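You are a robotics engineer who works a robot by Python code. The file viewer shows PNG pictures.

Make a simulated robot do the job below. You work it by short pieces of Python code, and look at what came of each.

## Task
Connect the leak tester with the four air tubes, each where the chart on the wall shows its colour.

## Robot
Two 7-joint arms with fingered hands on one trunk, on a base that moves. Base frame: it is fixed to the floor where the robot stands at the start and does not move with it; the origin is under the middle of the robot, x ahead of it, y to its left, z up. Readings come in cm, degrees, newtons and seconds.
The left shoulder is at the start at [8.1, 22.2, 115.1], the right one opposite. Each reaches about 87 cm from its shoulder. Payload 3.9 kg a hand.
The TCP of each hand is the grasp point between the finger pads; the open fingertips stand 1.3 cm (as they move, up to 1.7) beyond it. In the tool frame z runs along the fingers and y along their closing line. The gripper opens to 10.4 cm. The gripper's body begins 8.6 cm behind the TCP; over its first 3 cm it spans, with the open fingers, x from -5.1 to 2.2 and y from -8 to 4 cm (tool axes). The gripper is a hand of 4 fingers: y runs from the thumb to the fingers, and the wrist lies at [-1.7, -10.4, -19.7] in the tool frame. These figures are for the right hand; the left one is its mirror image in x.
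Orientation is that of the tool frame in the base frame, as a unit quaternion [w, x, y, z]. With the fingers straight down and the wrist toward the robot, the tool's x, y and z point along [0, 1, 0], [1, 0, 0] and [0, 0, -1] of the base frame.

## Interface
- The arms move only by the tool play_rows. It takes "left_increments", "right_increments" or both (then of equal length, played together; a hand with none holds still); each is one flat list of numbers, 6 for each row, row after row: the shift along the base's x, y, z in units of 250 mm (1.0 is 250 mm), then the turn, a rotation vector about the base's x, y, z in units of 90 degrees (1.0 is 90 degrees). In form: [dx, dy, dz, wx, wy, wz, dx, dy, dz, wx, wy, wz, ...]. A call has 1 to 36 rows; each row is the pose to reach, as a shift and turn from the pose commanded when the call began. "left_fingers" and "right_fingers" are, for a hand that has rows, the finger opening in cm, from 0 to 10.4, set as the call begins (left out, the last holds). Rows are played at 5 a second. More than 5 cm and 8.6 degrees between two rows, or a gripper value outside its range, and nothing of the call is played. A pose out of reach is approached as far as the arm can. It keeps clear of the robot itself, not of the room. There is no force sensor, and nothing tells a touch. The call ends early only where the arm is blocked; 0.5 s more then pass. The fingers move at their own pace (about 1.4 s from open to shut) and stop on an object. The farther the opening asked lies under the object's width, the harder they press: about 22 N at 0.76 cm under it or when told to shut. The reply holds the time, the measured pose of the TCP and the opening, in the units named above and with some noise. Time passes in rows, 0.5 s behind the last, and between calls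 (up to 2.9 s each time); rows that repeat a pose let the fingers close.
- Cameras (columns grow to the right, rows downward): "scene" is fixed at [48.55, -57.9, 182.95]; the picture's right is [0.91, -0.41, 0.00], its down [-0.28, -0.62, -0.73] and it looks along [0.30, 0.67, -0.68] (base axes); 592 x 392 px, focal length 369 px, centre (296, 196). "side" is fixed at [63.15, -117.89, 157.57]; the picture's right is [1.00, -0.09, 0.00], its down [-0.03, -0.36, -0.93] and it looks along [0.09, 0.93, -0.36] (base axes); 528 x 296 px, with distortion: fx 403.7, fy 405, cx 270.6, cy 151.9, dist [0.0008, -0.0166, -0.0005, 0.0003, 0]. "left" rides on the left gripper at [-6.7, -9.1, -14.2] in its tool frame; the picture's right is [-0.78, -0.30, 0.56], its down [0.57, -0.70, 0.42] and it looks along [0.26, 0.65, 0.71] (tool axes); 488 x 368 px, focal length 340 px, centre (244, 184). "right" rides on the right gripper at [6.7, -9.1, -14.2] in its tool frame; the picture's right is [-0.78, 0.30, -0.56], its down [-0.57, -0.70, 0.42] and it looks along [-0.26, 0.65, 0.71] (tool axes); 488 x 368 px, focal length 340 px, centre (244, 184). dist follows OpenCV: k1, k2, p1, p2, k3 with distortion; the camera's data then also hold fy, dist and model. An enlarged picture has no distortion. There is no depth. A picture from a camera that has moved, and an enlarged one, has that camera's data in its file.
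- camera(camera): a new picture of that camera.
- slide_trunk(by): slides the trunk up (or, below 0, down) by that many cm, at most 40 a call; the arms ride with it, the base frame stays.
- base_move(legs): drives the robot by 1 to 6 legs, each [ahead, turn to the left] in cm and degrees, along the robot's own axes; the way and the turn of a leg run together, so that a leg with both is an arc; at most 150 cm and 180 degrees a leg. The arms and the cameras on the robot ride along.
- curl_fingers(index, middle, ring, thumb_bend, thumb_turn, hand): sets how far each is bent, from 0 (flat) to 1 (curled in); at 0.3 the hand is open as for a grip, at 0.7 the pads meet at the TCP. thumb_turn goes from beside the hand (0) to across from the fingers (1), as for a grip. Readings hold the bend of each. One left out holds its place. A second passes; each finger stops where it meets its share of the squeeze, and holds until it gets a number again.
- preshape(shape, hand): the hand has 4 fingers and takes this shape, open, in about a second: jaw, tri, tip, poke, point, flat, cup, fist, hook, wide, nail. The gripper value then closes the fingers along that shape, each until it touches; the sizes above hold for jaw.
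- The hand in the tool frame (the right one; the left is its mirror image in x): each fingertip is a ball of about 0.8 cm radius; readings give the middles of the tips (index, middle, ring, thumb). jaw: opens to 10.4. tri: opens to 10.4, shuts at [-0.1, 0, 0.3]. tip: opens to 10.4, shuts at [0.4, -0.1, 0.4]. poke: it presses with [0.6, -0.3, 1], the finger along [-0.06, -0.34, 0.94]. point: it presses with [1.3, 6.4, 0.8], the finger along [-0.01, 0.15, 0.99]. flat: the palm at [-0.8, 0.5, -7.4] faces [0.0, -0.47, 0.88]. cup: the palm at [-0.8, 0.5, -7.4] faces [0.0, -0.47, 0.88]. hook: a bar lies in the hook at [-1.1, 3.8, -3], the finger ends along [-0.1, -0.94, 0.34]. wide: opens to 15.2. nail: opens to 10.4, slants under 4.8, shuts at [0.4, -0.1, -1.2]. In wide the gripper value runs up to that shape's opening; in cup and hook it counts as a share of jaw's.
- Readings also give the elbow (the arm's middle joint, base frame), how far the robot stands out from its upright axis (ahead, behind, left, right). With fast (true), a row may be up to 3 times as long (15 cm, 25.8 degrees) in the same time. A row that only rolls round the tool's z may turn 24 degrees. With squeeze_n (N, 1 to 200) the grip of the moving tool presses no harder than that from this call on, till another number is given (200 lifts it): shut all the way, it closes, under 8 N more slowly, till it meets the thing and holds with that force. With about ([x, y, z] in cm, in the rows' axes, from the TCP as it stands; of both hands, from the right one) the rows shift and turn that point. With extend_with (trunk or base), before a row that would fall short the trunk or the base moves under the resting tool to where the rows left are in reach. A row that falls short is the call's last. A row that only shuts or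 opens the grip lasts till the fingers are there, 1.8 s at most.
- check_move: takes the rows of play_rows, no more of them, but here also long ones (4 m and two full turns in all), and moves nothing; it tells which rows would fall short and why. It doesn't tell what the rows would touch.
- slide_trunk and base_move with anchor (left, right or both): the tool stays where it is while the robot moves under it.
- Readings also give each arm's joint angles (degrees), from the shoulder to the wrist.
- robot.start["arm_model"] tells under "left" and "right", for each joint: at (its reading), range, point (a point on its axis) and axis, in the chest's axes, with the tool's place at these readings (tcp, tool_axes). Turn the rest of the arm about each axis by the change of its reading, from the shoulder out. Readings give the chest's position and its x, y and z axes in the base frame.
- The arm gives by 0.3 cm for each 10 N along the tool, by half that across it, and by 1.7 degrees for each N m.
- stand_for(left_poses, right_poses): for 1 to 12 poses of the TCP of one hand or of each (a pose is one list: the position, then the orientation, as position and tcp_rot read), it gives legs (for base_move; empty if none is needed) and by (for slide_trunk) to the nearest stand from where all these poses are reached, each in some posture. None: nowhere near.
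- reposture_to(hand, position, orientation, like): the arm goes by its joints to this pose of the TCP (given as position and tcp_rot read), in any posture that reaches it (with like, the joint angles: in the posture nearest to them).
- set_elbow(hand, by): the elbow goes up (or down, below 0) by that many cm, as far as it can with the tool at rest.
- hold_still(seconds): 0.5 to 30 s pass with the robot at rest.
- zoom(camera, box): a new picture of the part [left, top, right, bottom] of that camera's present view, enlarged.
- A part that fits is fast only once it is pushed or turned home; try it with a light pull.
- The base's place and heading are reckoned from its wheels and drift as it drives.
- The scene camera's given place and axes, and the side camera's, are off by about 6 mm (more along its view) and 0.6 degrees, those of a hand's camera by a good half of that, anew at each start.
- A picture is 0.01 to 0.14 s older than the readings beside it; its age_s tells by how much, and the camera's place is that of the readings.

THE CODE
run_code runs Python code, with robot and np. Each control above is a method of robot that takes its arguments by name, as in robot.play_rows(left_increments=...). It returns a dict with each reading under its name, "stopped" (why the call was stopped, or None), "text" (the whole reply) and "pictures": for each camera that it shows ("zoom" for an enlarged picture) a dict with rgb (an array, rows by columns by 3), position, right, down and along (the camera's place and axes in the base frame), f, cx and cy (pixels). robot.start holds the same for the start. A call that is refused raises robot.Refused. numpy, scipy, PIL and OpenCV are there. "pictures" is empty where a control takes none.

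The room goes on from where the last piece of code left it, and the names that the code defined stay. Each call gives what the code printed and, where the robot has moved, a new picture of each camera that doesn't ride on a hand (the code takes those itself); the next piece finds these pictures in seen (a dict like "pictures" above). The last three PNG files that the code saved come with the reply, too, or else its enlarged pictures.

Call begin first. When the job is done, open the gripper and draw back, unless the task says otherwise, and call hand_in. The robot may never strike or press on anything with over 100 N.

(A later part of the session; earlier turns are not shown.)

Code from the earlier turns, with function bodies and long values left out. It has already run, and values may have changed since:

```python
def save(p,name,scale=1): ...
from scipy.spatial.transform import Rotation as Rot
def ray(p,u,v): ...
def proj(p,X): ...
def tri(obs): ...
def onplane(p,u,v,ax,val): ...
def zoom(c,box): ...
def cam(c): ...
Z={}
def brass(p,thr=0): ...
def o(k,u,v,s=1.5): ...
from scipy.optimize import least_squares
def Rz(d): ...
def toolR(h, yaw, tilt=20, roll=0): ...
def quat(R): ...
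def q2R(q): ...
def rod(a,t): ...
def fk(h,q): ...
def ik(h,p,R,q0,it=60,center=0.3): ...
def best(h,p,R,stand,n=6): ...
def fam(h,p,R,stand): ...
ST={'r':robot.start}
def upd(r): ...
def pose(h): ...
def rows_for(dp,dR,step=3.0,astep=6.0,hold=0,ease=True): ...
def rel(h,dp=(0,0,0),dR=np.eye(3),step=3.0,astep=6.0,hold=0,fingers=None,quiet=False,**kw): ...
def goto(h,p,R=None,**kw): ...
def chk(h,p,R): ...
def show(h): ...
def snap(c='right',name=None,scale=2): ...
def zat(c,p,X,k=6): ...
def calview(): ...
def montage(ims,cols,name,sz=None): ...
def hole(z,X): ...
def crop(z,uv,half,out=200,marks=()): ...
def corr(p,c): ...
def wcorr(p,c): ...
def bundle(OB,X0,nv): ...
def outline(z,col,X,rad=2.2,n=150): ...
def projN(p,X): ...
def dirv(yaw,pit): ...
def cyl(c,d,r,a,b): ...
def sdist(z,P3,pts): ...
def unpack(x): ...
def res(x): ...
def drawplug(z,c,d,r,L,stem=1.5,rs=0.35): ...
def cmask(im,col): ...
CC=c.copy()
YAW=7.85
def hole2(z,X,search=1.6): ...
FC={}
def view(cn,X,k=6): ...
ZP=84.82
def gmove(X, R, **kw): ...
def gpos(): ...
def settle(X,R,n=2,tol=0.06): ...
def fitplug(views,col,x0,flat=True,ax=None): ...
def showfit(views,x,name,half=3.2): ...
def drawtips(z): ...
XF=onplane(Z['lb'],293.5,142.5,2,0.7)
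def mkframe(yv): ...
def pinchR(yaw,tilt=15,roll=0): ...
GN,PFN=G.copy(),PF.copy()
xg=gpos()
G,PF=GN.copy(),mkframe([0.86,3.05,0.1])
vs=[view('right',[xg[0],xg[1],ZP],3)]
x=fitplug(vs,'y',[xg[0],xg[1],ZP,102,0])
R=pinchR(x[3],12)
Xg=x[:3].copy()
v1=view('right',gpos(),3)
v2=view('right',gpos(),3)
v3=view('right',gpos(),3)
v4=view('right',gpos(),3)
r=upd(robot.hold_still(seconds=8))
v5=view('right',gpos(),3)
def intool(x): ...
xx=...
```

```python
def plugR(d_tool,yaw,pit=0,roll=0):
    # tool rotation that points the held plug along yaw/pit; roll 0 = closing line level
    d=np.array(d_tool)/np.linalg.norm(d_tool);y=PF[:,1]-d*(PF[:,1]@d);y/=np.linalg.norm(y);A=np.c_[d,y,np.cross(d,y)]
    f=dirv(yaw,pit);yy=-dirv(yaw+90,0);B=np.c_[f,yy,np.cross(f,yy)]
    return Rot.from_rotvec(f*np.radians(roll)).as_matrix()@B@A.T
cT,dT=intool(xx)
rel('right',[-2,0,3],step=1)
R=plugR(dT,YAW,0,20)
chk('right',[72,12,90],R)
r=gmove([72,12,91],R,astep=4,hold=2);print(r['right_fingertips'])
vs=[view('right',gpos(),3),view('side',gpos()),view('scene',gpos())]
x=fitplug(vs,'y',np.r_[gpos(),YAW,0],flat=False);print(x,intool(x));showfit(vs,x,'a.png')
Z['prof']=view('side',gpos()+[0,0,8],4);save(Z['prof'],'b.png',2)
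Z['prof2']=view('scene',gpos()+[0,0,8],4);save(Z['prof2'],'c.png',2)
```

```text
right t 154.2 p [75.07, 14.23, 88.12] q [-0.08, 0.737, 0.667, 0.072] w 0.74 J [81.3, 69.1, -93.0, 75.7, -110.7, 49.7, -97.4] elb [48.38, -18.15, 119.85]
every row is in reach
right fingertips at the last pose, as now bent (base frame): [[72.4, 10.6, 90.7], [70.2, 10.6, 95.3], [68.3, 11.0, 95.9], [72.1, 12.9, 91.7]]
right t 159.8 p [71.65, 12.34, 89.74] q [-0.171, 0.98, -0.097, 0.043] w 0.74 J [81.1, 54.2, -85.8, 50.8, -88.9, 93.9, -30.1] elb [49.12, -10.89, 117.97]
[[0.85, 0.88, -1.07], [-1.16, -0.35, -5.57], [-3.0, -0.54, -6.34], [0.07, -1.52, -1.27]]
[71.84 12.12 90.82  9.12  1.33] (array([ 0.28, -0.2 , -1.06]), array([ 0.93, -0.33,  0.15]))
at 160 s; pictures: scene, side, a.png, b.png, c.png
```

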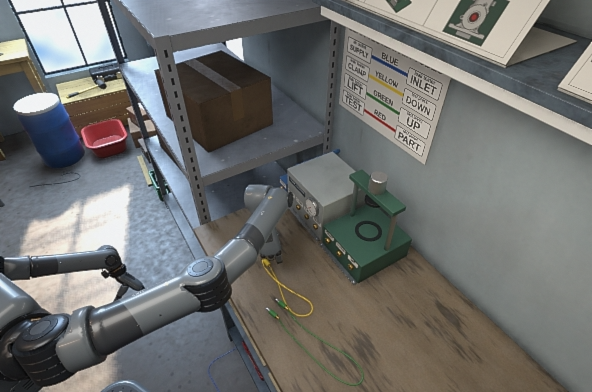

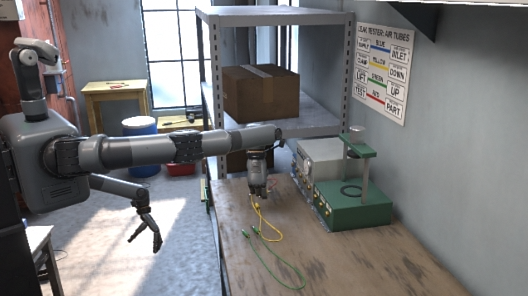

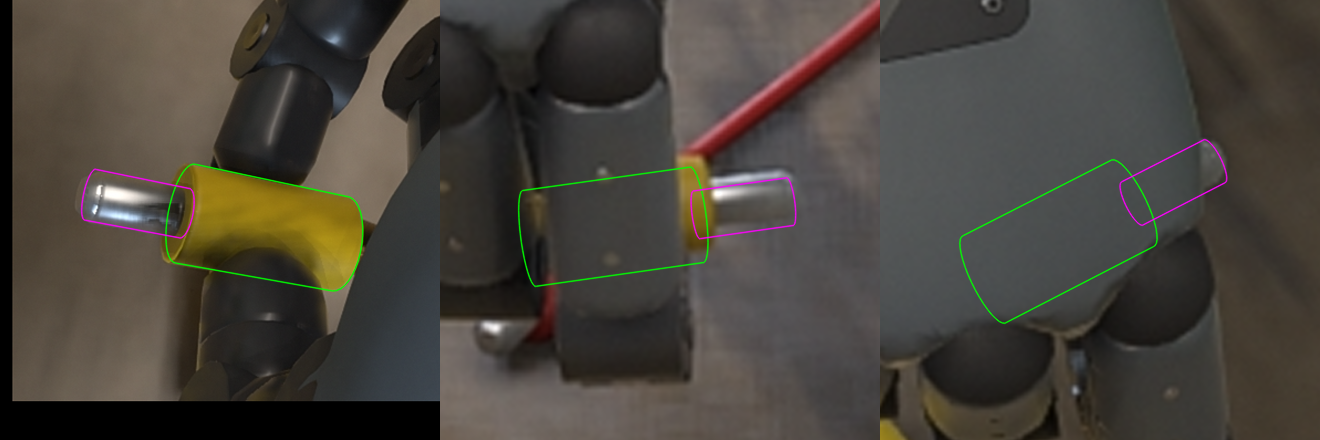

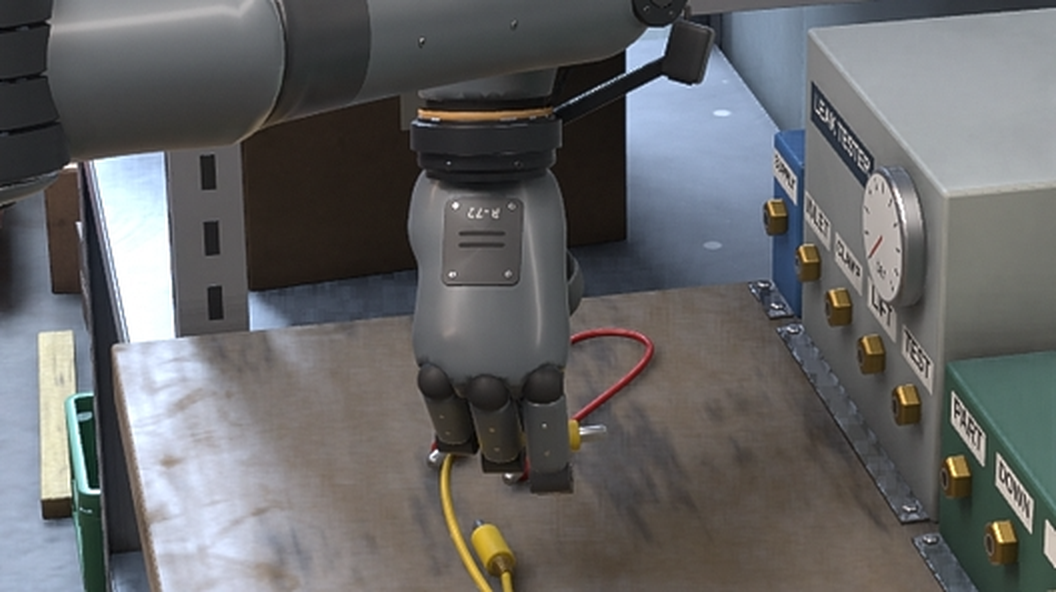

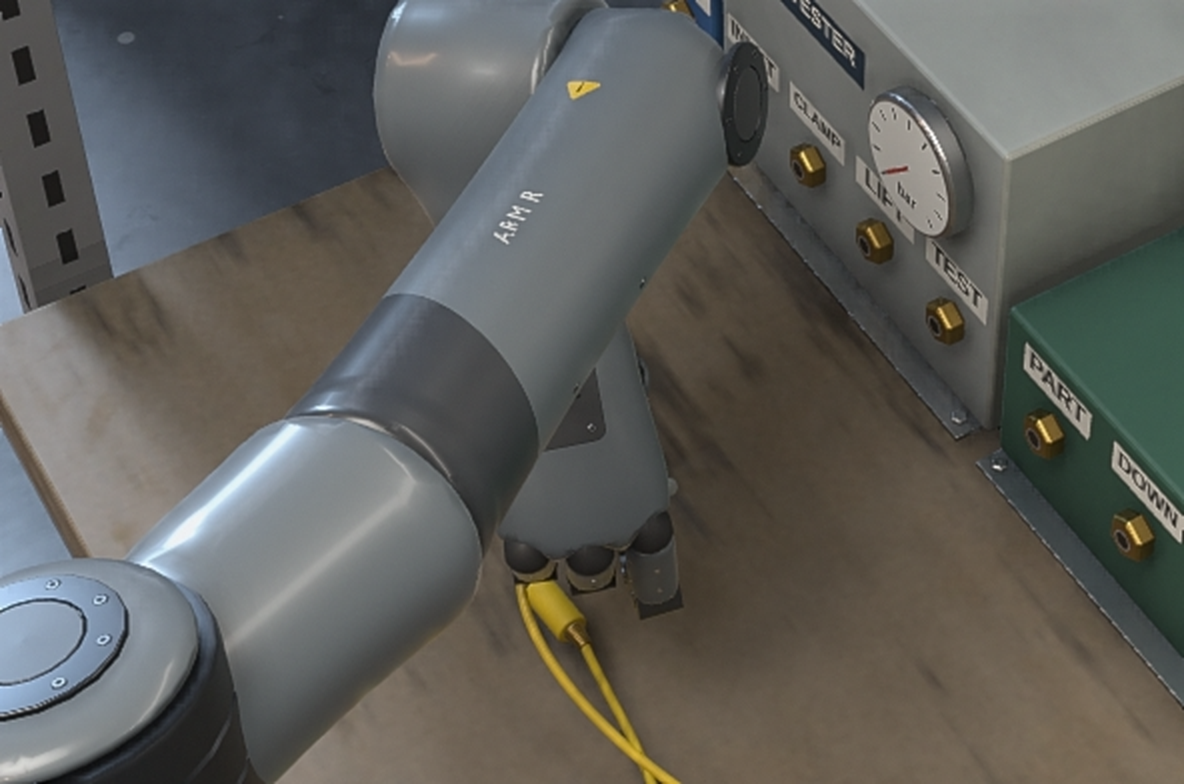

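```python
R=pinchR(60,11)
gmove([78,11,88.5],R,astep=4,step=2);gmove([78,11,85.6],R,step=1);rel('right',[0,0,84.95-gpos()[2]],step=0.4)
rel('right',fingers=2.8,hold=4);rel('right',[0,0,4],step=1);rel('right',[-8,-4,14])
save(corr(zoom('scene',[220,195,380,392]),FC['scene']),'a.png',1.5)
```

```text
right t 163.2 p [77.79, 10.96, 87.19] q [-0.047, 0.923, 0.371, 0.087] w 0.75 J [84.3, 56.7, -97.0, 60.2, -110.8, 72.6, -66.0] elb [49.07, -11.87, 119.24]
right t 164.2 p [78.08, 11.04, 84.34] q [-0.047, 0.922, 0.376, 0.085] w 0.75 J [81.6, 54.6, -97.3, 57.6, -111.6, 69.7, -65.7] elb [49.03, -11.06, 117.73]
right t 164.9 p [77.95, 10.85, 83.57] q [-0.047, 0.922, 0.375, 0.084] w 0.76 J [81.0, 54.2, -97.4, 57.2, -111.8, 69.2, -65.3] elb [48.99, -11.02, 117.17]
right t 166.9 p [77.95, 10.85, 83.54] q [-0.047, 0.922, 0.375, 0.084] w 2.95 J [81.0, 54.2, -97.4, 57.2, -111.8, 69.1, -65.3] elb [48.99, -11.02, 117.17]
right t 168.1 p [78.07, 10.75, 87.17] q [-0.047, 0.922, 0.375, 0.084] w 2.95 J [84.1, 57.2, -96.7, 60.3, -110.9, 72.2, -66.8] elb [48.7, -11.88, 119.23]
right t 169.8 p [70.0, 6.81, 101.3] q [-0.047, 0.922, 0.375, 0.084] w 2.95 J [97.6, 78.5, -93.5, 90.3, -108.4, 88.8, -64.2] elb [46.06, -20.66, 126.39]
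at 170 s; pictures: scene, side, a.png
```

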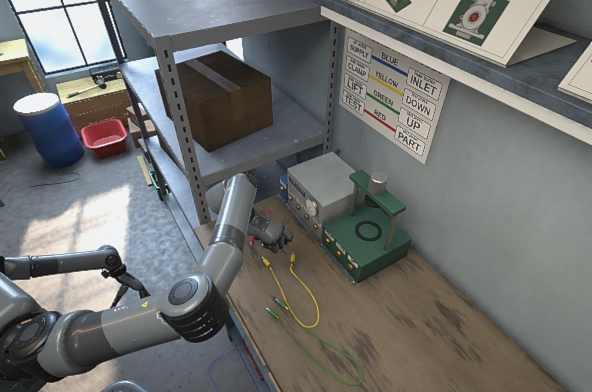

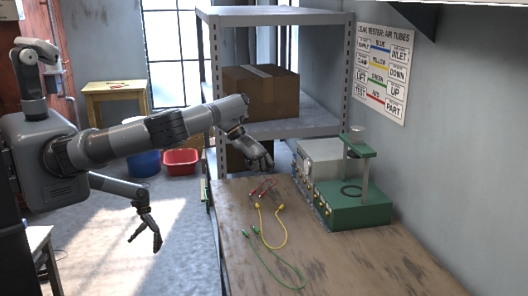

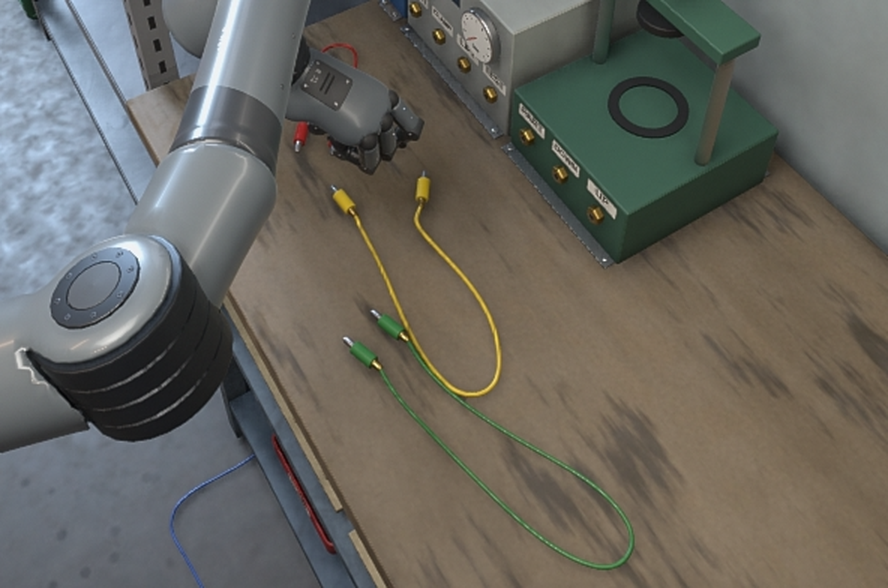

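```python
Mx=np.diag([-1.,1,1])
def pinchRL(yaw,tilt=8,roll=0): return toolR('left',yaw,tilt,roll)@(Mx@PF@Mx).T
GL=Mx@GN
z=Z['lbz'];xf=np.r_[XF,-78,0]
ZPs=ZP;ZP=0.7;xf=fitplug([z],'b',xf);ZP=ZPs;print(xf);showfit([z],xf,'a.png')
R=pinchRL(xf[3],8);p=xf[:3]-R@GL
for zt in (56,60):
    b=best('left',p,R,(0,0,35.5,zt),16)
    for m,q,pp in b[:5]:print(zt,int(m),q.round(),pp[3],pp[5])
print()
B=Rz(35.5)
for q in ([40,70,-40,110,-100,70,-120],[20,75,-30,110,-100,70,-120],[0,70,-10,100,-100,50,-120],[-10,75,0,90,-100,40,-120]):
    p_,R_,pp,_=fk('right',q);print(q,B@p_+[0,0,115],B@pp[3]+[0,0,115],B@pp[5]+[0,0,115],(B@R_)[:,2])
```

```text
[ 43.19   6.65   0.7  -72.89   0.  ]
56 18 [ 22.  -4. -82.  62. -18. -60.  99.] [ 5.06 23.78 29.55] [32.03  5.01 18.67]
56 15 [ 15.  -8. -74.  60. -27. -57.  92.] [ 3.13 20.98 28.8 ] [32.03  5.01 18.67]
56 15 [ 15.  -8. -74.  60. -27. -57.  92.] [ 3.1  20.94 28.79] [32.03  5.01 18.67]
56 14 [ 13.  -9. -72.  59. -29. -57.  90.] [ 2.74 20.28 28.71] [32.03  5.01 18.67]
56 14 [ 13.  -9. -71.  59. -29. -56.  90.] [ 2.63 20.07 28.69] [32.03  5.01 18.67]
60 14 [ 22.  -9. -84.  49. -20. -53. 104.] [ 5.92 21.8  33.93] [32.03  5.01 18.67]
60 12 [ 18. -10. -78.  48. -26. -51. 100.] [ 4.95 20.44 33.56] [32.03  5.01 18.67]
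60 11 [ 16. -12. -74.  47. -30. -50.  98.] [ 4.38 19.47 33.41] [32.03  5.01 18.67]
60 10 [ 15. -12. -72.  47. -32. -49.  97.] [ 4.15 19.04 33.37] [32.03  5.01 18.67]
60 10 [  10.  -13.  -47.   60.  149.   49. -114.] [ 3.22 18.85 33.04] [32.03  5.01 18.68]

[40, 70, -40, 110, -100, 70, -120] [46.16 17.79 90.59] [ 45.38 -25.28 109.42] [ 48.88   8.74 110.81] [-0.53  0.14 -0.84]
[20, 75, -30, 110, -100, 70, -120] [47.52  9.1  84.09] [ 41.47 -30.93 108.  ] [ 51.06   1.79 104.87] [-0.59  0.15 -0.79]
[0, 70, -10, 100, -100, 50, -120] [59.55  7.06 84.1 ] [ 36.7  -34.38 104.63] [ 56.8   -6.87 101.33] [-0.36  0.6  -0.71]
[-10, 75, 0, 90, -100, 40, -120] [70.57 -4.35 84.85] [ 34.82 -36.97 107.28] [ 61.38 -16.18 101.39] [-0.06  0.65 -0.76]
at 170 s; pictures: a.png
```

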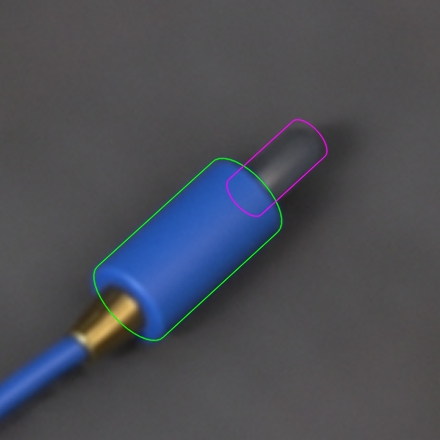

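```python
CAMT={'left':(np.array([-6.7,-9.1,-14.2]),np.array([[-0.78,-0.30,0.56],[0.57,-0.70,0.42],[0.26,0.65,0.71]]).T),
      'right':(np.array([6.7,-9.1,-14.2]),np.array([[-0.78,0.30,-0.56],[-0.57,-0.70,0.42],[-0.26,0.65,0.71]]).T)}
def camposes(h,cp,target,n=12):
    a=np.array(target,float)-cp;a/=np.linalg.norm(a);u=np.cross(a,[0,0,1.]);u/=np.linalg.norm(u);v=np.cross(a,u);t,C=CAMT[h];U,_,Vt=np.linalg.svd(C);C=U@Vt
    for k in range(n):
        B=np.c_[u,v,a]@Rz(360*k/n);R=B@C.T;yield 360*k/n,np.array(cp)-R@t,R
def chestpose():
    r=ST['r'];return np.array(r['chest position']),np.array(r['chest axes']).T
def ikw(h,p,R,q0=None):
    c,B=chestpose();q,e,m,pp=ik(h,B.T@(p-c),B.T@R,ST['r'][h+'_joint angles'] if q0 is None else q0,60);return q,e,m,pp@B.T+c
for a,p,R in camposes('left',np.array([-28,32,85.]),[-45,-20,20]):
    q,e,m,pp=ikw('left',p,R);print(a,p,round(e,1),int(m),q.round(),pp[3],pp[5])
```

```text
0.0 [-30.73  23.65  69.12] 0.0 7 [-17.  99. -80. 136.  61. -46. -76.] [-25.84  44.59 117.16] [-17.99  33.22  84.75]
30.0 [-29.17  22.76  69.42] 0.0 2 [-20. 102. -88. 141.  35. -40. -87.] [-25.93  44.32 118.91] [-18.72  29.41  87.99]
60.0 [-28.26  21.43  70.25] 0.0 3 [-24. 106. -96. 140.   5. -30. -96.] [-25.85  43.99 120.91] [-21.8   26.71  90.95]
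90.0 [-28.23  20.01  71.38] 0.0 13 [-27. 108. -99. 130. -37. -16. -88.] [-25.57  43.86 122.21] [-26.41  25.86  92.85]
120.0 [-29.1   18.88  72.51] 6.3 0 [ -66.  -23.   39.  134.   24. -101.   65.] [-17.54  -1.48 100.36] [-30.17  30.39  93.38]
150.0 [-30.62  18.35  73.33] 0.0 2 [ -62.  -20.   49.  126.   31. -110.   35.] [-18.57   0.    99.  ] [-35.18  30.01  91.81]
180.0 [-32.4   18.55  73.63] 0.0 1 [ -64.   -6.   42.  118.   43. -112.   16.] [-24.76   2.97 100.43] [-36.99  33.92  89.17]
210.0 [-33.95  19.44  73.33] 0.4 0 [ -66.    8.   33.  112.   53. -111.   -3.] [-29.94   7.39 102.28] [-36.07  37.89  85.84]
240.0 [-34.87  20.77  72.5 ] 0.0 30 [-26.  98. -70. 109. 133. -41. -30.] [-26.51  44.03 117.29] [-33.18  40.42  82.97]
270.0 [-34.89  22.19  71.37] 0.0 31 [-21.  96. -72. 112. 118. -46. -43.] [-26.21  44.35 116.09] [-28.57  41.28  81.07]
300.0 [-34.03  23.32  70.25] 0.0 24 [-17.  96. -74. 119. 102. -48. -54.] [-25.83  44.67 115.67] [-23.68  40.07  80.76]
330.0 [-32.5   23.85  69.42] 0.0 16 [-16.  97. -76. 128.  83. -48. -65.] [-25.71  44.76 116.05] [-19.8   37.12  82.11]
at 170 s; pictures: none, as the robot has not moved
```

```python
cands=list(camposes('left',np.array([-28,34,85.]),[-45,-20,20]));a,p,R=cands[9]
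goto('left',[-5,48,72],q2R([0.052,0.49,0.773,-0.399]),step=4)
chk('left',p,R)
goto('left',p,R,step=4)
save(cam('left'),'a.png',2)
```

```text
left t 172.2 p [-5.16, 48.15, 71.96] q [0.053, 0.488, 0.775, -0.398] w 10.36 J [-37.1, 74.6, 3.4, 108.9, 100.0, -65.9, -6.4] elb [-29.75, 40.14, 109.26]
every row is in reach
left fingertips at the last pose, as now bent (base frame): [[-30.7, 20.4, 68.4], [-31.6, 21.6, 66.7], [-32.4, 23.3, 65.0], [-38.2, 26.1, 75.7]]
left t 174.6 p [-34.47, 23.47, 71.37] q [-0.016, -0.538, -0.545, 0.643] w 10.36 J [-66.1, 71.3, -8.8, 109.4, 94.2, -74.6, -35.3] elb [-35.11, 32.81, 114.2]
at 175 s; pictures: scene, side, a.png
```

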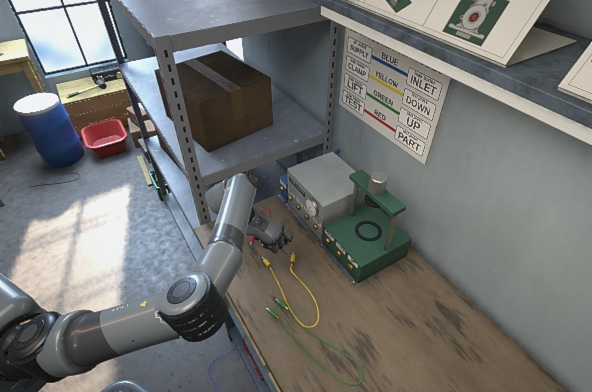

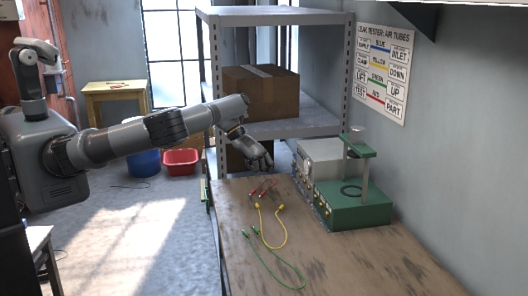

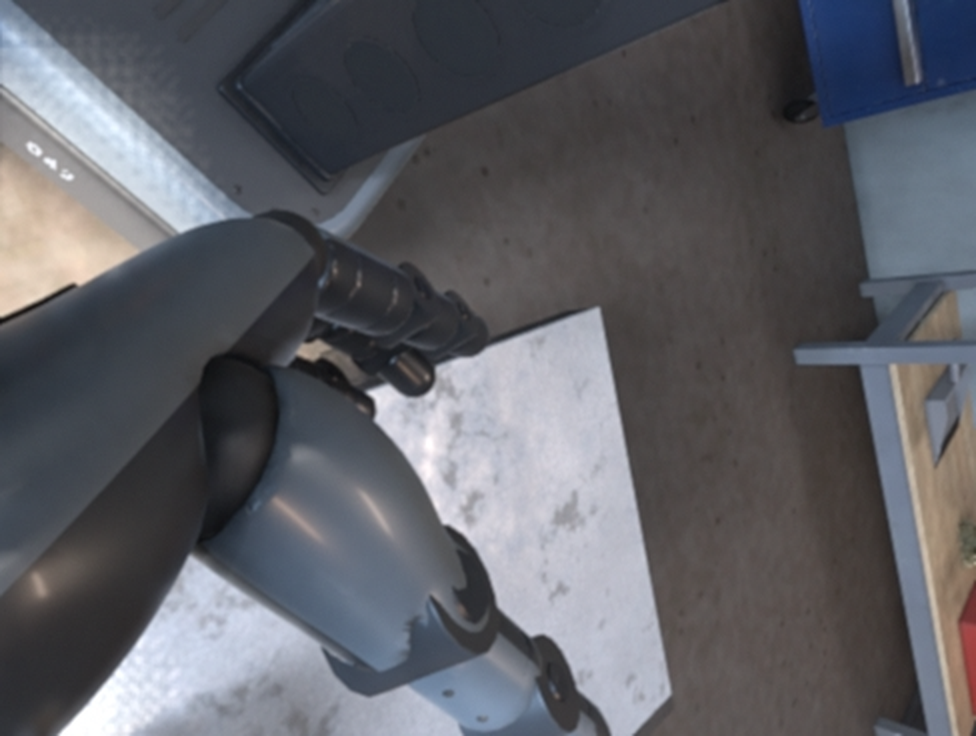

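```python
Z['t1']=cam('left')
rel('left',[8,14,10]);Z['t2']=cam('left');save(Z['t2'],'a.png',2)
for zt in (35,45,55):
    print(zt,onplane(Z['t1'],299,153.5,2,zt),onplane(Z['t1'],335.5,347.5,2,zt),onplane(Z['t1'],185,195,2,zt),onplane(Z['D'],53,226,2,zt))
```

```text
left t 176.5 p [-26.49, 37.73, 81.71] q [-0.015, -0.539, -0.546, 0.642] w 10.36 J [-54.0, 115.9, -16.5, 107.6, 141.3, -70.2, -47.7] elb [-21.04, 45.98, 124.58]
35 [-39.07 -25.89  35.  ] [-89.6  -24.69  35.  ] [-38.41   5.21  35.  ] [-42.47  92.83  35.  ]
45 [-36.77 -14.02  45.  ] [-77.2  -13.06  45.  ] [-36.24  10.87  45.  ] [-33.86  75.64  45.  ]
55 [-34.47  -2.14  55.  ] [-64.81  -1.43  55.  ] [-34.08  16.53  55.  ] [-25.24  58.45  55.  ]
at 176 s; pictures: scene, side, a.png
```

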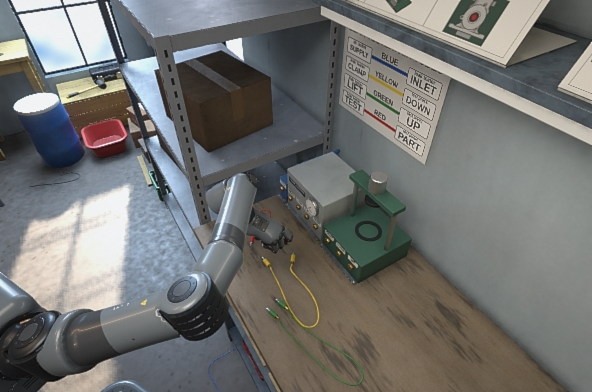

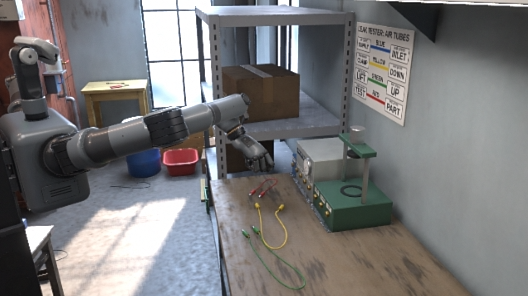

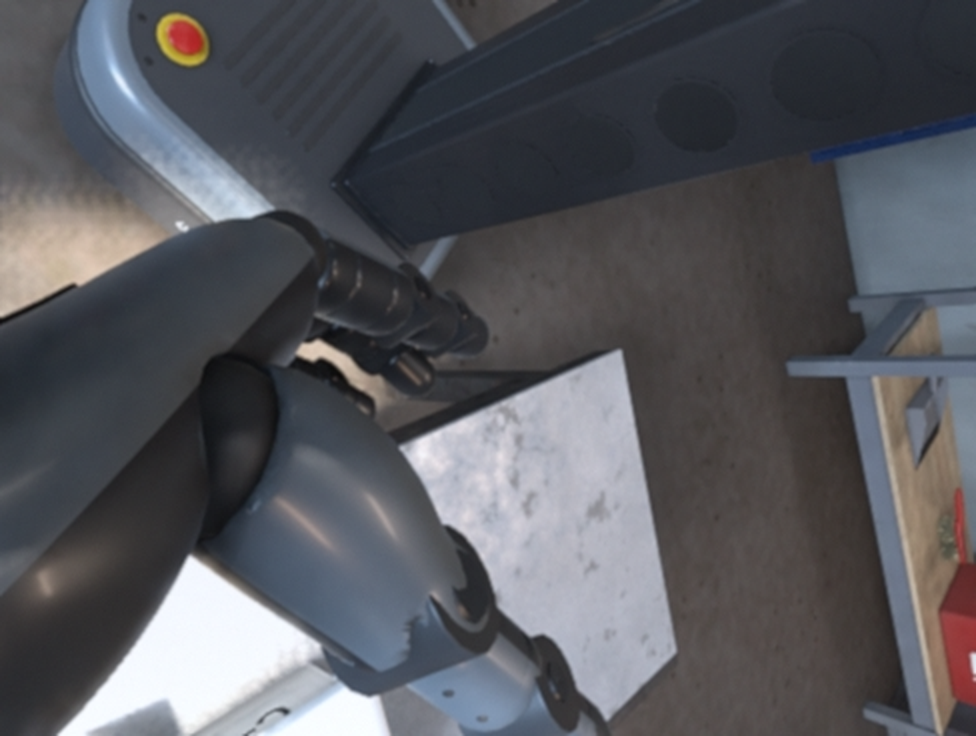

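```python
print(tri([o('t1',598,307,2),o('t2',621,350,2)]),tri([o('t1',671,695,2),o('t2',676,652,2)]))
goto('left',[-5,48,76],q2R([0.052,0.49,0.773,-0.399]),step=4)
R=pinchRL(xf[3],8);p=xf[:3]-R@GL
for stand in [(0,0,0,56),(0,0,-15,56),(-3,-3,0,56),(0,-14,20,56),(2,-16,35,56),(0,-20,45,56),(-2,-10,0,56)]:
    b=best('left',p,R,stand,14);B=Rz(stand[2]);print(stand)
    for m,q,pp in b[:1]+sorted(b,key=lambda t:-t[2][3][2])[:1]:print('   ',int(m),q.round(),'elbow',B.T@(pp[3]-[stand[0],stand[1],0]),'wrist',B.T@(pp[5]-[stand[0],stand[1],0]))
print(robot.stand_for(left_poses=[[float(v) for v in p]+quat(R)])['text'])
```

```text
(array([-36.17, -10.85,  47.64]), array([0.02, 0.02])) (array([-79.79, -15.48,  42.9 ]), array([0.02, 0.02]))
left t 179.0 p [-5.16, 47.85, 75.9] q [0.053, 0.487, 0.773, -0.402] w 10.36 J [-41.5, 110.2, -6.4, 110.6, 138.2, -44.8, -21.4] elb [-21.88, 45.96, 123.13]
(0, 0, 0, 56)
    33 [ -6.  11. -48.  86. -36. -64.  96.] elbow [ 5.6  25.44 27.14] wrist [32.03  5.01 18.67]
    16 [  71.   21. -120.   87. -148.   67.  -27.] elbow [35.96 24.38 46.94] wrist [32.03  5.01 18.67]
(0, 0, -15, 56)
    45 [-12.  24. -46.  96. -32. -69. 108.] elbow [ 2.52 31.84 28.89] wrist [29.64 13.13 18.67]
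    13 [  67.   35. -121.   97. -151.   71.  -17.] elbow [34.42 31.7  47.37] wrist [29.64 13.13 18.67]
(-3, -3, 0, 56)
    43 [  3.  20. -54.  87. -25. -66. 102.] elbow [10.18 30.06 28.17] wrist [35.03  8.01 18.67]
    16 [  73.   25. -121.   86. -147.   61.  -29.] elbow [36.18 25.99 48.08] wrist [35.03  8.01 18.67]
(0, -14, 20, 56)
    51 [ 19.  29. -72.  86. -13. -58. 101.] elbow [17.83 33.22 31.19] wrist [36.6   6.91 18.67]
    7 [  69.   26. -115.   84. -157.   53.  -47.] elbow [35.55 26.95 46.81] wrist [36.6   6.91 18.67]
(2, -16, 35, 56)
    34 [ 12.  11. -61.  77. -18. -51.  77.] elbow [14.66 25.02 28.03] wrist [36.65 -0.01 18.67]
    9 [  71.   14. -114.   76. -155.   47.  -57.] elbow [35.7  21.05 46.04] wrist [36.65 -0.01 18.68]
(0, -20, 45, 56)
    32 [ 34.  10. -81.  65.  -2. -45.  87.] elbow [24.21 22.73 32.13] wrist [40.34 -4.96 18.67]
    16 [  70.    6. -111.   59. -147.   36.  -76.] elbow [34.62 17.   44.64] wrist [40.34 -4.96 18.68]
(-2, -10, 0, 56)
    50 [  0.  33. -53.  93. -20. -62. 104.] elbow [ 8.99 35.83 30.35] wrist [34.03 15.01 18.67]
    5 [  65.   40. -114.   94. -159.   61.  -35.] elbow [33.28 34.29 47.37] wrist [34.03 15.01 18.67]
legs: [[0.0, 56.3], [-27.04, 0.0], [0.0, -71.3]]
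by: -60.0
at 179 s; pictures: scene, side
```

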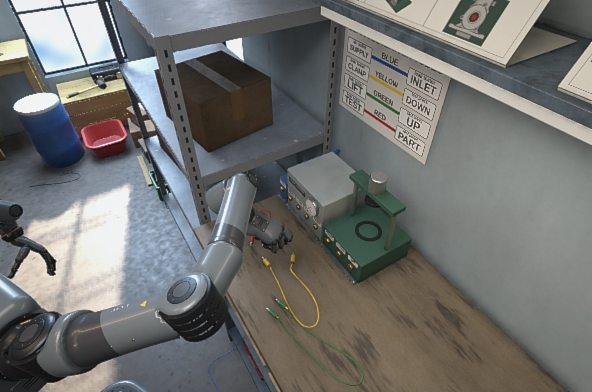

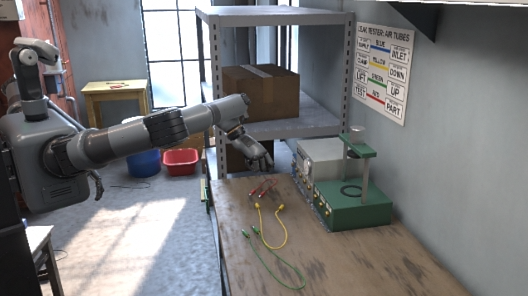

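```python
c,B=chestpose();p=c+B@np.array([44,-30,0.]);R=B@toolR('right',90,0,0)
chk('right',p,R);goto('right',p,R)
p=c+B@np.array([30,40,-38.]);R=B@Rot.from_euler('y',15,degrees=True).as_matrix()@toolR('left',-90,0,0)
chk('left',p,R);goto('left',p,R,step=4)
r=upd(robot.base_move(legs=[[0,-35.5],[-3,0]]));print(r['robot x, y, heading'],r['chest position'],r['stands out']);show('left');show('right')
```

```text
every row is in reach
right fingertips at the last pose, as now bent (base frame): [[54.5, 3.0, 116.4], [53.7, 0.0, 119.8], [54.5, -1.8, 120.6], [51.4, -0.2, 116.5]]
right t 182.2 p [53.33, 1.05, 115.22] q [0.001, 0.459, 0.888, 0.001] w 2.95 J [108.1, 119.8, -82.9, 121.5, -79.6, 72.6, -153.4] elb [33.06, -37.08, 125.67]
every row is in reach
left fingertips at the last pose, as now bent (base frame): [[6.8, 52.5, 75.4], [5.5, 54.4, 75.3], [4.2, 56.5, 75.7], [-3.2, 46.9, 78.7]]
left t 186.2 p [1.59, 50.23, 77.12] q [-0.058, 0.454, 0.882, -0.113] w 10.36 J [-42.0, 40.4, 12.2, 137.7, 38.2, -71.2, 11.3] elb [-31.3, 27.01, 98.72]
[-3.17, -0.11, 0.1] [-2.76, -0.0, 115.22] [50.5, 23.5, 47.3, 56.8]
left t 189.3 p [27.51, 39.97, 77.18] q [-0.092, 0.702, 0.7, -0.092] w 10.36 J [-41.9, 40.7, 12.3, 137.6, 38.5, -71.4, 11.1] elb [-12.88, 39.73, 99.04]
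right t 189.3 p [41.22, -30.13, 115.04] q [0.0, 0.708, 0.706, 0.001] w 2.95 J [114.7, 119.7, -89.4, 121.5, -80.8, 73.5, -153.1] elb [2.62, -49.35, 125.27]
at 189 s; pictures: scene, side
```

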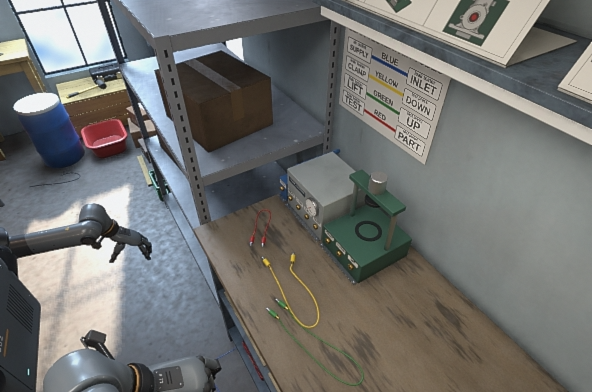

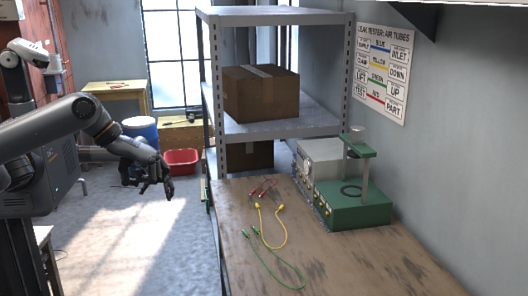

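```python
upd(robot.preshape(shape='nail',hand='left'))
R=pinchRL(xf[3],8);p=xf[:3]-R@GL
chk('left',p+[-2,2,76],R)
r=goto('left',p+[-2,2,76],R,fingers=2.7);print(r['left_fingertips'],r['left_gripper_width'])
r=upd(robot.set_elbow(hand='left',by=12));show('left');print(r['stands out'])
```

```text
every row is in reach
left fingertips at the last pose, as now bent (base frame): [[46.8, 10.9, 75.4], [40.1, 10.1, 79.4], [38.6, 11.5, 79.9], [36.2, 5.6, 75.5]]
left t 193.1 p [41.33, 8.5, 75.39] q [0.06, 0.478, 0.876, -0.036] w 2.8 J [-6.4, 11.8, -44.4, 115.9, -29.8, -87.0, 77.0] elb [2.72, 26.22, 86.41]
[[-0.91, 2.12, -1.22], [1.13, -0.26, -4.69], [2.95, -0.72, -5.45], [-0.15, -2.22, -1.3]] 2.8
left t 194.9 p [41.19, 8.73, 75.34] q [0.061, 0.477, 0.876, -0.037] w 2.8 J [33.3, 47.2, -79.2, 124.3, 4.6, -93.6, 122.1] elb [20.07, 40.27, 98.5]
[50.4, 23.5, 46.4, 56.8]
at 195 s; pictures: scene, side
```

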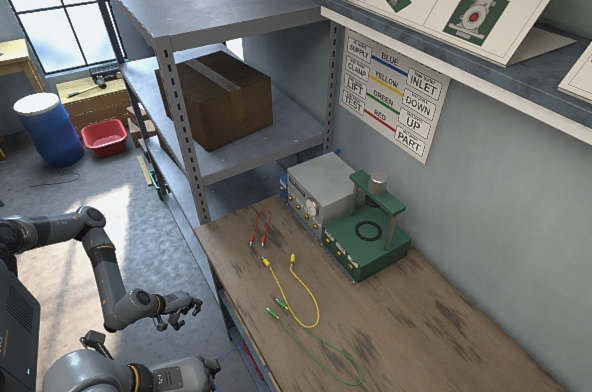

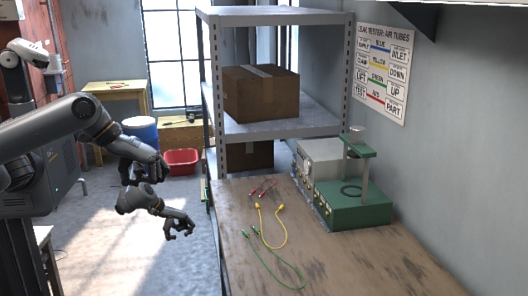

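```python
r=upd(robot.slide_trunk(by=-30));show('left');show('right')
r=upd(robot.slide_trunk(by=-29));show('left');show('right');print(r['trunk travel left (down, up)'])
CL=np.zeros(6)
def view(cn,X,k=6):
    p=cam(cn);z=zat(cn,p,X,k)
    return None if z is None else corr(z,FC[cn] if cn in FC else (CC if cn=='right' else CL))
save(cam('left'),'a.png',2)
```

```text
left t 199.0 p [41.25, 8.61, 45.35] q [0.061, 0.478, 0.876, -0.037] w 2.8 J [33.7, 47.3, -79.3, 124.3, 4.9, -93.6, 122.3] elb [20.48, 40.07, 68.08]
right t 199.0 p [41.18, -30.19, 85.17] q [0.001, 0.709, 0.706, 0.002] w 2.95 J [115.1, 119.7, -89.6, 121.5, -80.8, 73.6, -153.0] elb [2.9, -49.51, 95.17]
left t 203.2 p [41.26, 8.65, 16.36] q [0.061, 0.478, 0.876, -0.037] w 2.8 J [33.6, 47.2, -79.6, 123.9, 4.7, -93.3, 122.4] elb [20.24, 39.92, 39.48]
right t 203.2 p [41.1, -30.28, 56.13] q [0.0, 0.709, 0.706, 0.001] w 2.95 J [114.2, 119.9, -89.2, 121.8, -80.9, 73.1, -153.0] elb [2.78, -49.5, 66.33]
[-1.5, 92.5]
at 203 s; pictures: scene, side, a.png
```

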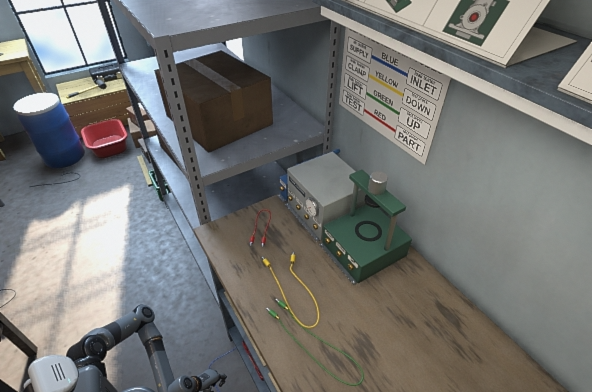

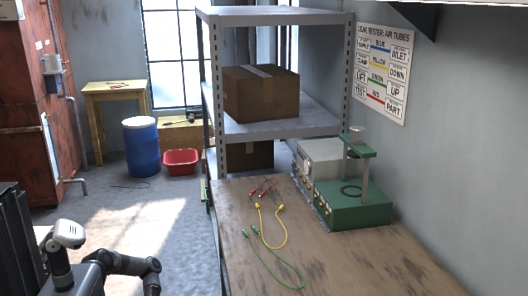

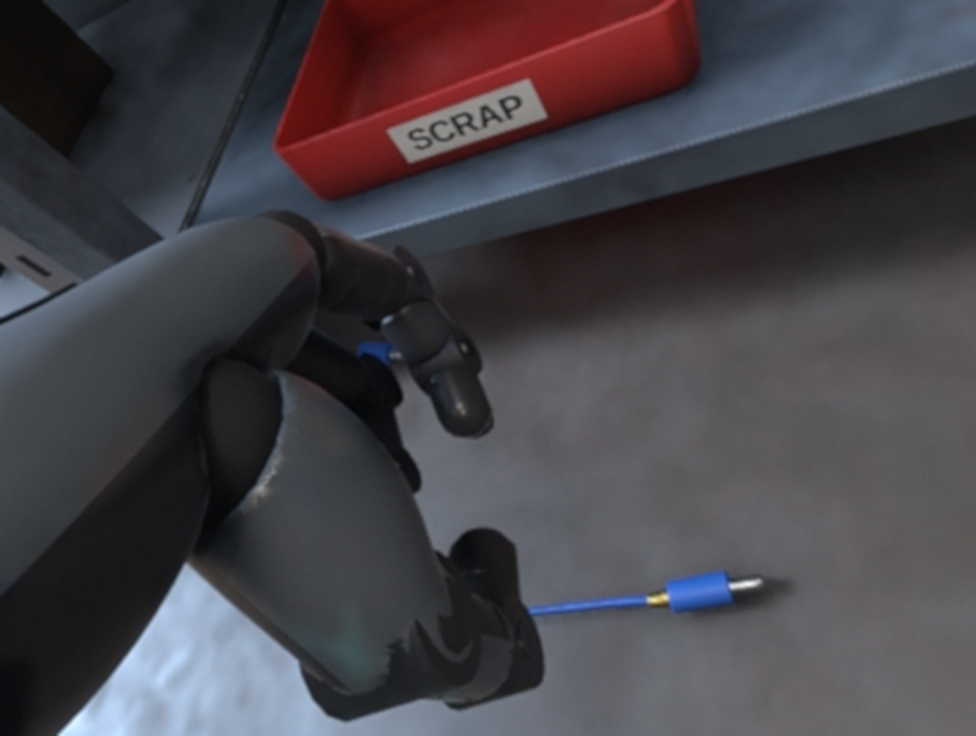

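```python
def gposL():
    p,R=pose('left');return p+R@GL
def gmoveL(X,R,**kw): return goto('left',np.array(X)-R@GL,R,**kw)
LVW=[view('left',xf[:3],4)]
for off,yaw,tl,rl in (([-2,2,10],-100,8,0),([-1,0,9],-55,25,0),([0,1,9],-73,8,-20),([-1,0.5,4.5],-73,8,0)):
    r=gmoveL(xf[:3]+off,pinchRL(yaw,tl,rl),hold=2,step=2)
    LVW.append(view('left',xf[:3],3.5))
cs=[(z,outline(z,'b',xf[:3],n=100)) for z in LVW];print([t[1] is not None for t in cs]);cs=[t for t in cs if t[1] is not None]
def f(v,s):
    c,x=v[:6],v[6:];R_=[c[:3]/0.3,c[3:]/0.35,[(x[2]-0.7)/0.05,x[4]/1.0]]
    for z,q in cs:
        sc=z['f']/((x[:3]-z['position'])@z['along'])
        d=sdist(corr(z,c),cyl(x[:3],dirv(*x[3:]),0.7,-1.25,1.25),q)/(s*sc);R_.append(0.4*np.sign(d)*np.sqrt(np.log1p(d*d)))
    return np.concatenate(R_)
v=np.r_[np.zeros(6),xf]
for s_ in (0.5,0.15,0.03): sol=least_squares(f,v,args=(s_,));v=sol.x
print(v,np.sqrt(np.diag(np.linalg.inv(sol.jac.T@sol.jac))))
showfit([corr(z,v[:6]) for z in LVW],v[6:],'a.png')
```

```text
left t 205.2 p [41.0, 8.66, 9.31] q [0.051, 0.667, 0.741, -0.05] w 2.8 J [34.2, 53.7, -87.9, 115.8, -3.5, -62.8, 109.5] elb [19.33, 42.26, 41.38]
left t 208.1 p [42.46, 6.69, 8.43] q [0.186, 0.325, 0.92, -0.114] w 2.8 J [46.2, 42.9, -101.3, 110.6, 3.8, -81.3, 165.7] elb [24.65, 37.45, 41.08]
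left t 209.3 p [42.56, 6.86, 8.42] q [0.186, 0.356, 0.912, -0.077] w 2.8 J [54.5, 40.9, -110.3, 110.3, 6.3, -83.0, 169.4] elb [27.69, 35.67, 43.43]
left t 210.6 p [42.26, 7.55, 3.9] q [0.058, 0.477, 0.876, -0.037] w 2.8 J [52.8, 38.1, -109.0, 102.8, 11.1, -76.6, 146.7] elb [27.57, 34.43, 42.46]
[True, True, True, True, True]
[  0.01  -0.24  -0.58  -0.42   0.25   0.06  42.97   6.3    0.71 -73.78  -0.06] [0.07 0.07 0.13 0.15 0.16 0.18 0.04 0.03 0.04 0.52 0.85]
at 211 s; pictures: scene, side, a.png
```

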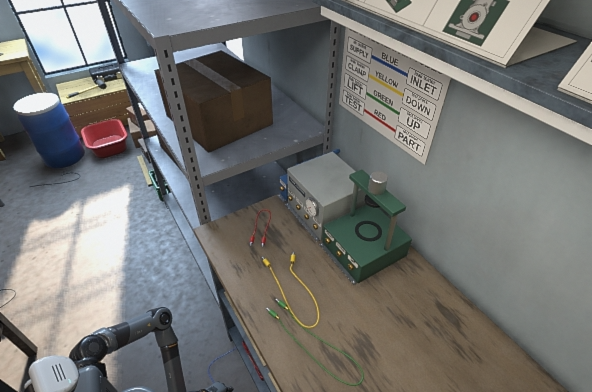

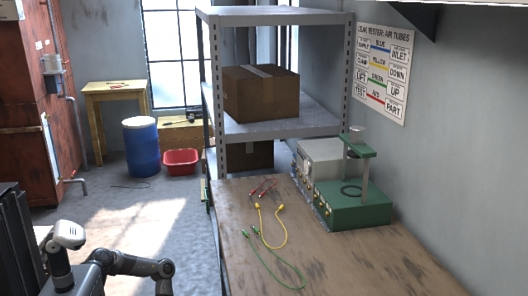

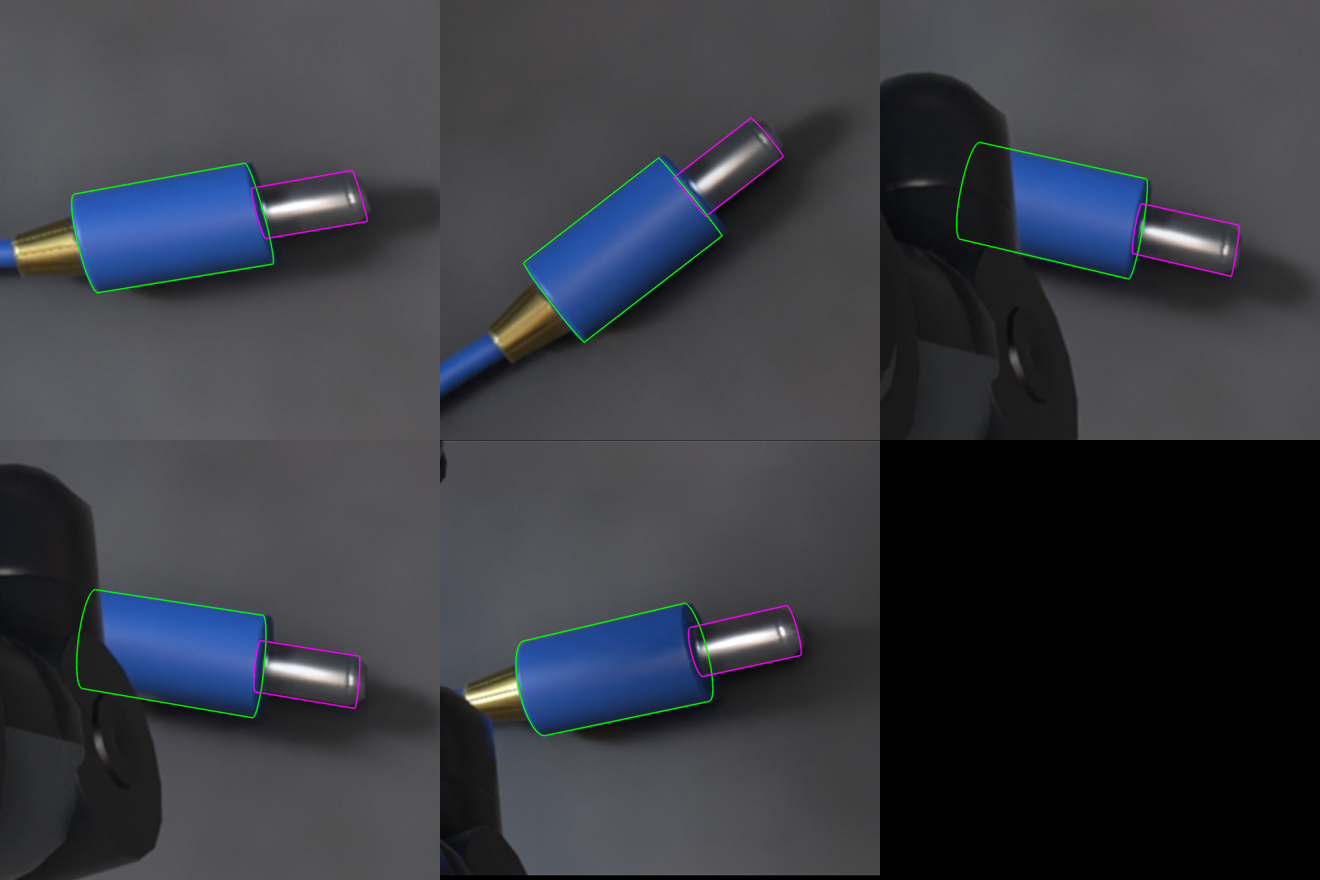

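```python
CL=v[:6].copy();xf=v[6:].copy();R=pinchRL(xf[3],6)
gmoveL(xf[:3]+[0,0,1.4],R,step=1,hold=1);gmoveL(xf[:3]+[0,0,1.4],R,step=1,hold=1);print(gposL())
e=xf[:3]-gposL();rel('left',[e[0],e[1],e[2]+0.3],step=0.5,quiet=True);print(gposL())
for i in range(3):
    r=rel('left',[0,0,-0.2],quiet=True);print(gposL())
v0=view('left',gposL(),3)
r=rel('left',fingers=0,hold=6,squeeze_n=5);print(gposL(),r['left_fingertips'])
v1=view('left',gposL(),3)
r=rel('left',[0,0,2.4],step=0.6);r=rel('left',fingers=0,hold=5,squeeze_n=10)
v2=view('left',gposL(),3);montage([v['rgb'] for v in (v0,v1,v2)],3,'a.png')
xx=fitplug([v2],'b',np.r_[gposL(),-73,0],flat=False);print(xx,xx[:3]-gposL(),r['left_fingertips'])
```

```text
left t 212.1 p [42.86, 6.63, 0.77] q [0.049, 0.481, 0.875, -0.027] w 2.8 J [51.6, 32.0, -110.1, 94.1, 12.2, -74.6, 146.3] elb [27.25, 32.06, 40.93]
left t 212.5 p [42.91, 6.62, 0.7] q [0.049, 0.486, 0.872, -0.026] w 2.8 J [51.7, 32.0, -110.2, 94.1, 12.0, -74.4, 146.0] elb [27.25, 32.06, 40.93]
[43.02  6.36  2.02]
[42.76  6.19  1.1 ]
[42.92  6.08  1.03]
[42.79  6.02  0.79]
[42.81  5.98  0.78]
left t 217.4 p [42.77, 6.21, -0.67] q [0.05, 0.486, 0.872, -0.028] w 0.99 J [50.3, 30.3, -110.3, 90.8, 11.2, -73.0, 146.2] elb [26.88, 31.63, 39.81]
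[42.88  5.96  0.65] [[-0.8, 1.01, -1.13], [1.06, -0.34, -5.11], [2.98, -0.68, -5.9], [-0.17, -1.68, -1.46]]
left t 218.7 p [42.69, 6.35, 1.48] q [0.048, 0.485, 0.873, -0.026] w 0.87 J [51.2, 32.8, -109.1, 95.7, 11.7, -75.7, 145.1] elb [27.31, 32.74, 40.61]
left t 220.0 p [42.7, 6.34, 1.49] q [0.048, 0.485, 0.873, -0.026] w 0.65 J [51.2, 32.8, -109.1, 95.7, 11.6, -75.6, 145.1] elb [27.31, 32.74, 40.61]
[ 42.94   7.21   1.35 -70.13 -17.62] [ 0.12  1.12 -1.46] [[-0.77, 0.67, -1.26], [1.05, -0.25, -5.68], [3.01, -0.41, -6.43], [0.08, -1.67, -1.43]]
at 220 s; pictures: scene, side, a.png
```

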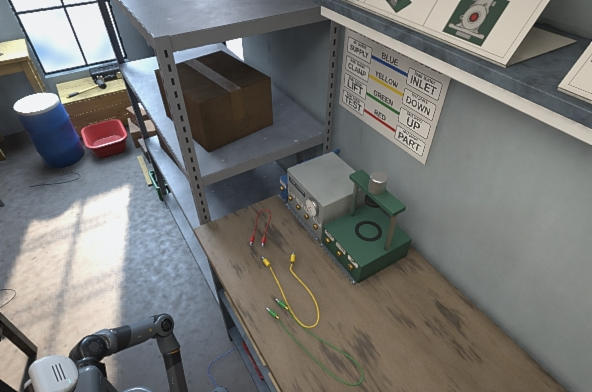

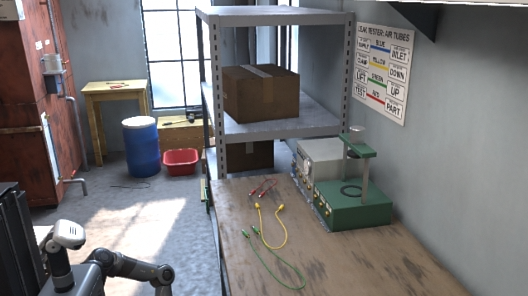

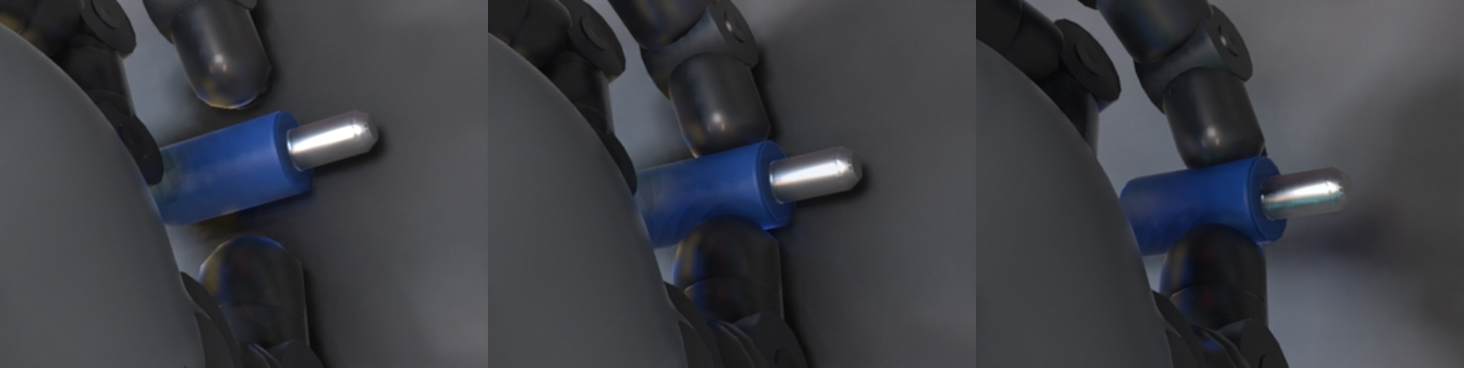

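```python
rel('left',[0,0,-1.8],step=0.5,quiet=True);rel('left',fingers=2.7,hold=4,quiet=True);rel('left',[0,0,3],step=0.8)
z=view('left',xf[:3],3);ZPs=ZP;ZP=0.7;x2=fitplug([z],'b',xf);ZP=ZPs;print(x2);showfit([z],x2,'b.png')
xf=x2;R=pinchRL(xf[3],6);Xg=xf[:3]-0.1*dirv(xf[3],0)+0.15*dirv(xf[3]+90,0)
gmoveL(Xg+[0,0,1.0],R,step=1,hold=1);print(gposL()-Xg)
for dz in (0.55,0.25):
    e=Xg+[0,0,dz]-gposL();rel('left',e,step=0.5,quiet=True,hold=1);print(gposL()-Xg)
e=Xg-gposL();rel('left',[e[0],e[1],-0.35],quiet=True,hold=1);print(gposL()-Xg)
v0=view('left',gposL(),3);save(v0,'a.png',1.5)
```

```text
left t 224.3 p [42.6, 6.39, 2.89] q [0.049, 0.486, 0.872, -0.026] w 2.78 J [52.9, 34.1, -109.3, 98.7, 12.8, -76.9, 145.3] elb [27.81, 32.97, 41.63]
[ 42.56   6.38   0.7  -79.1   -0.  ]
left t 225.3 p [42.75, 6.74, 0.24] q [0.047, 0.523, 0.85, -0.028] w 2.78 J [51.6, 33.3, -111.5, 93.9, 8.9, -70.8, 143.6] elb [27.45, 32.76, 40.71]
[ 0.15 -0.03  0.86]
[-0.01 -0.07  0.51]
[-0.06 -0.05  0.36]
[ 0.07 -0.08  0.02]
at 227 s; pictures: scene, side, b.png, a.png
```

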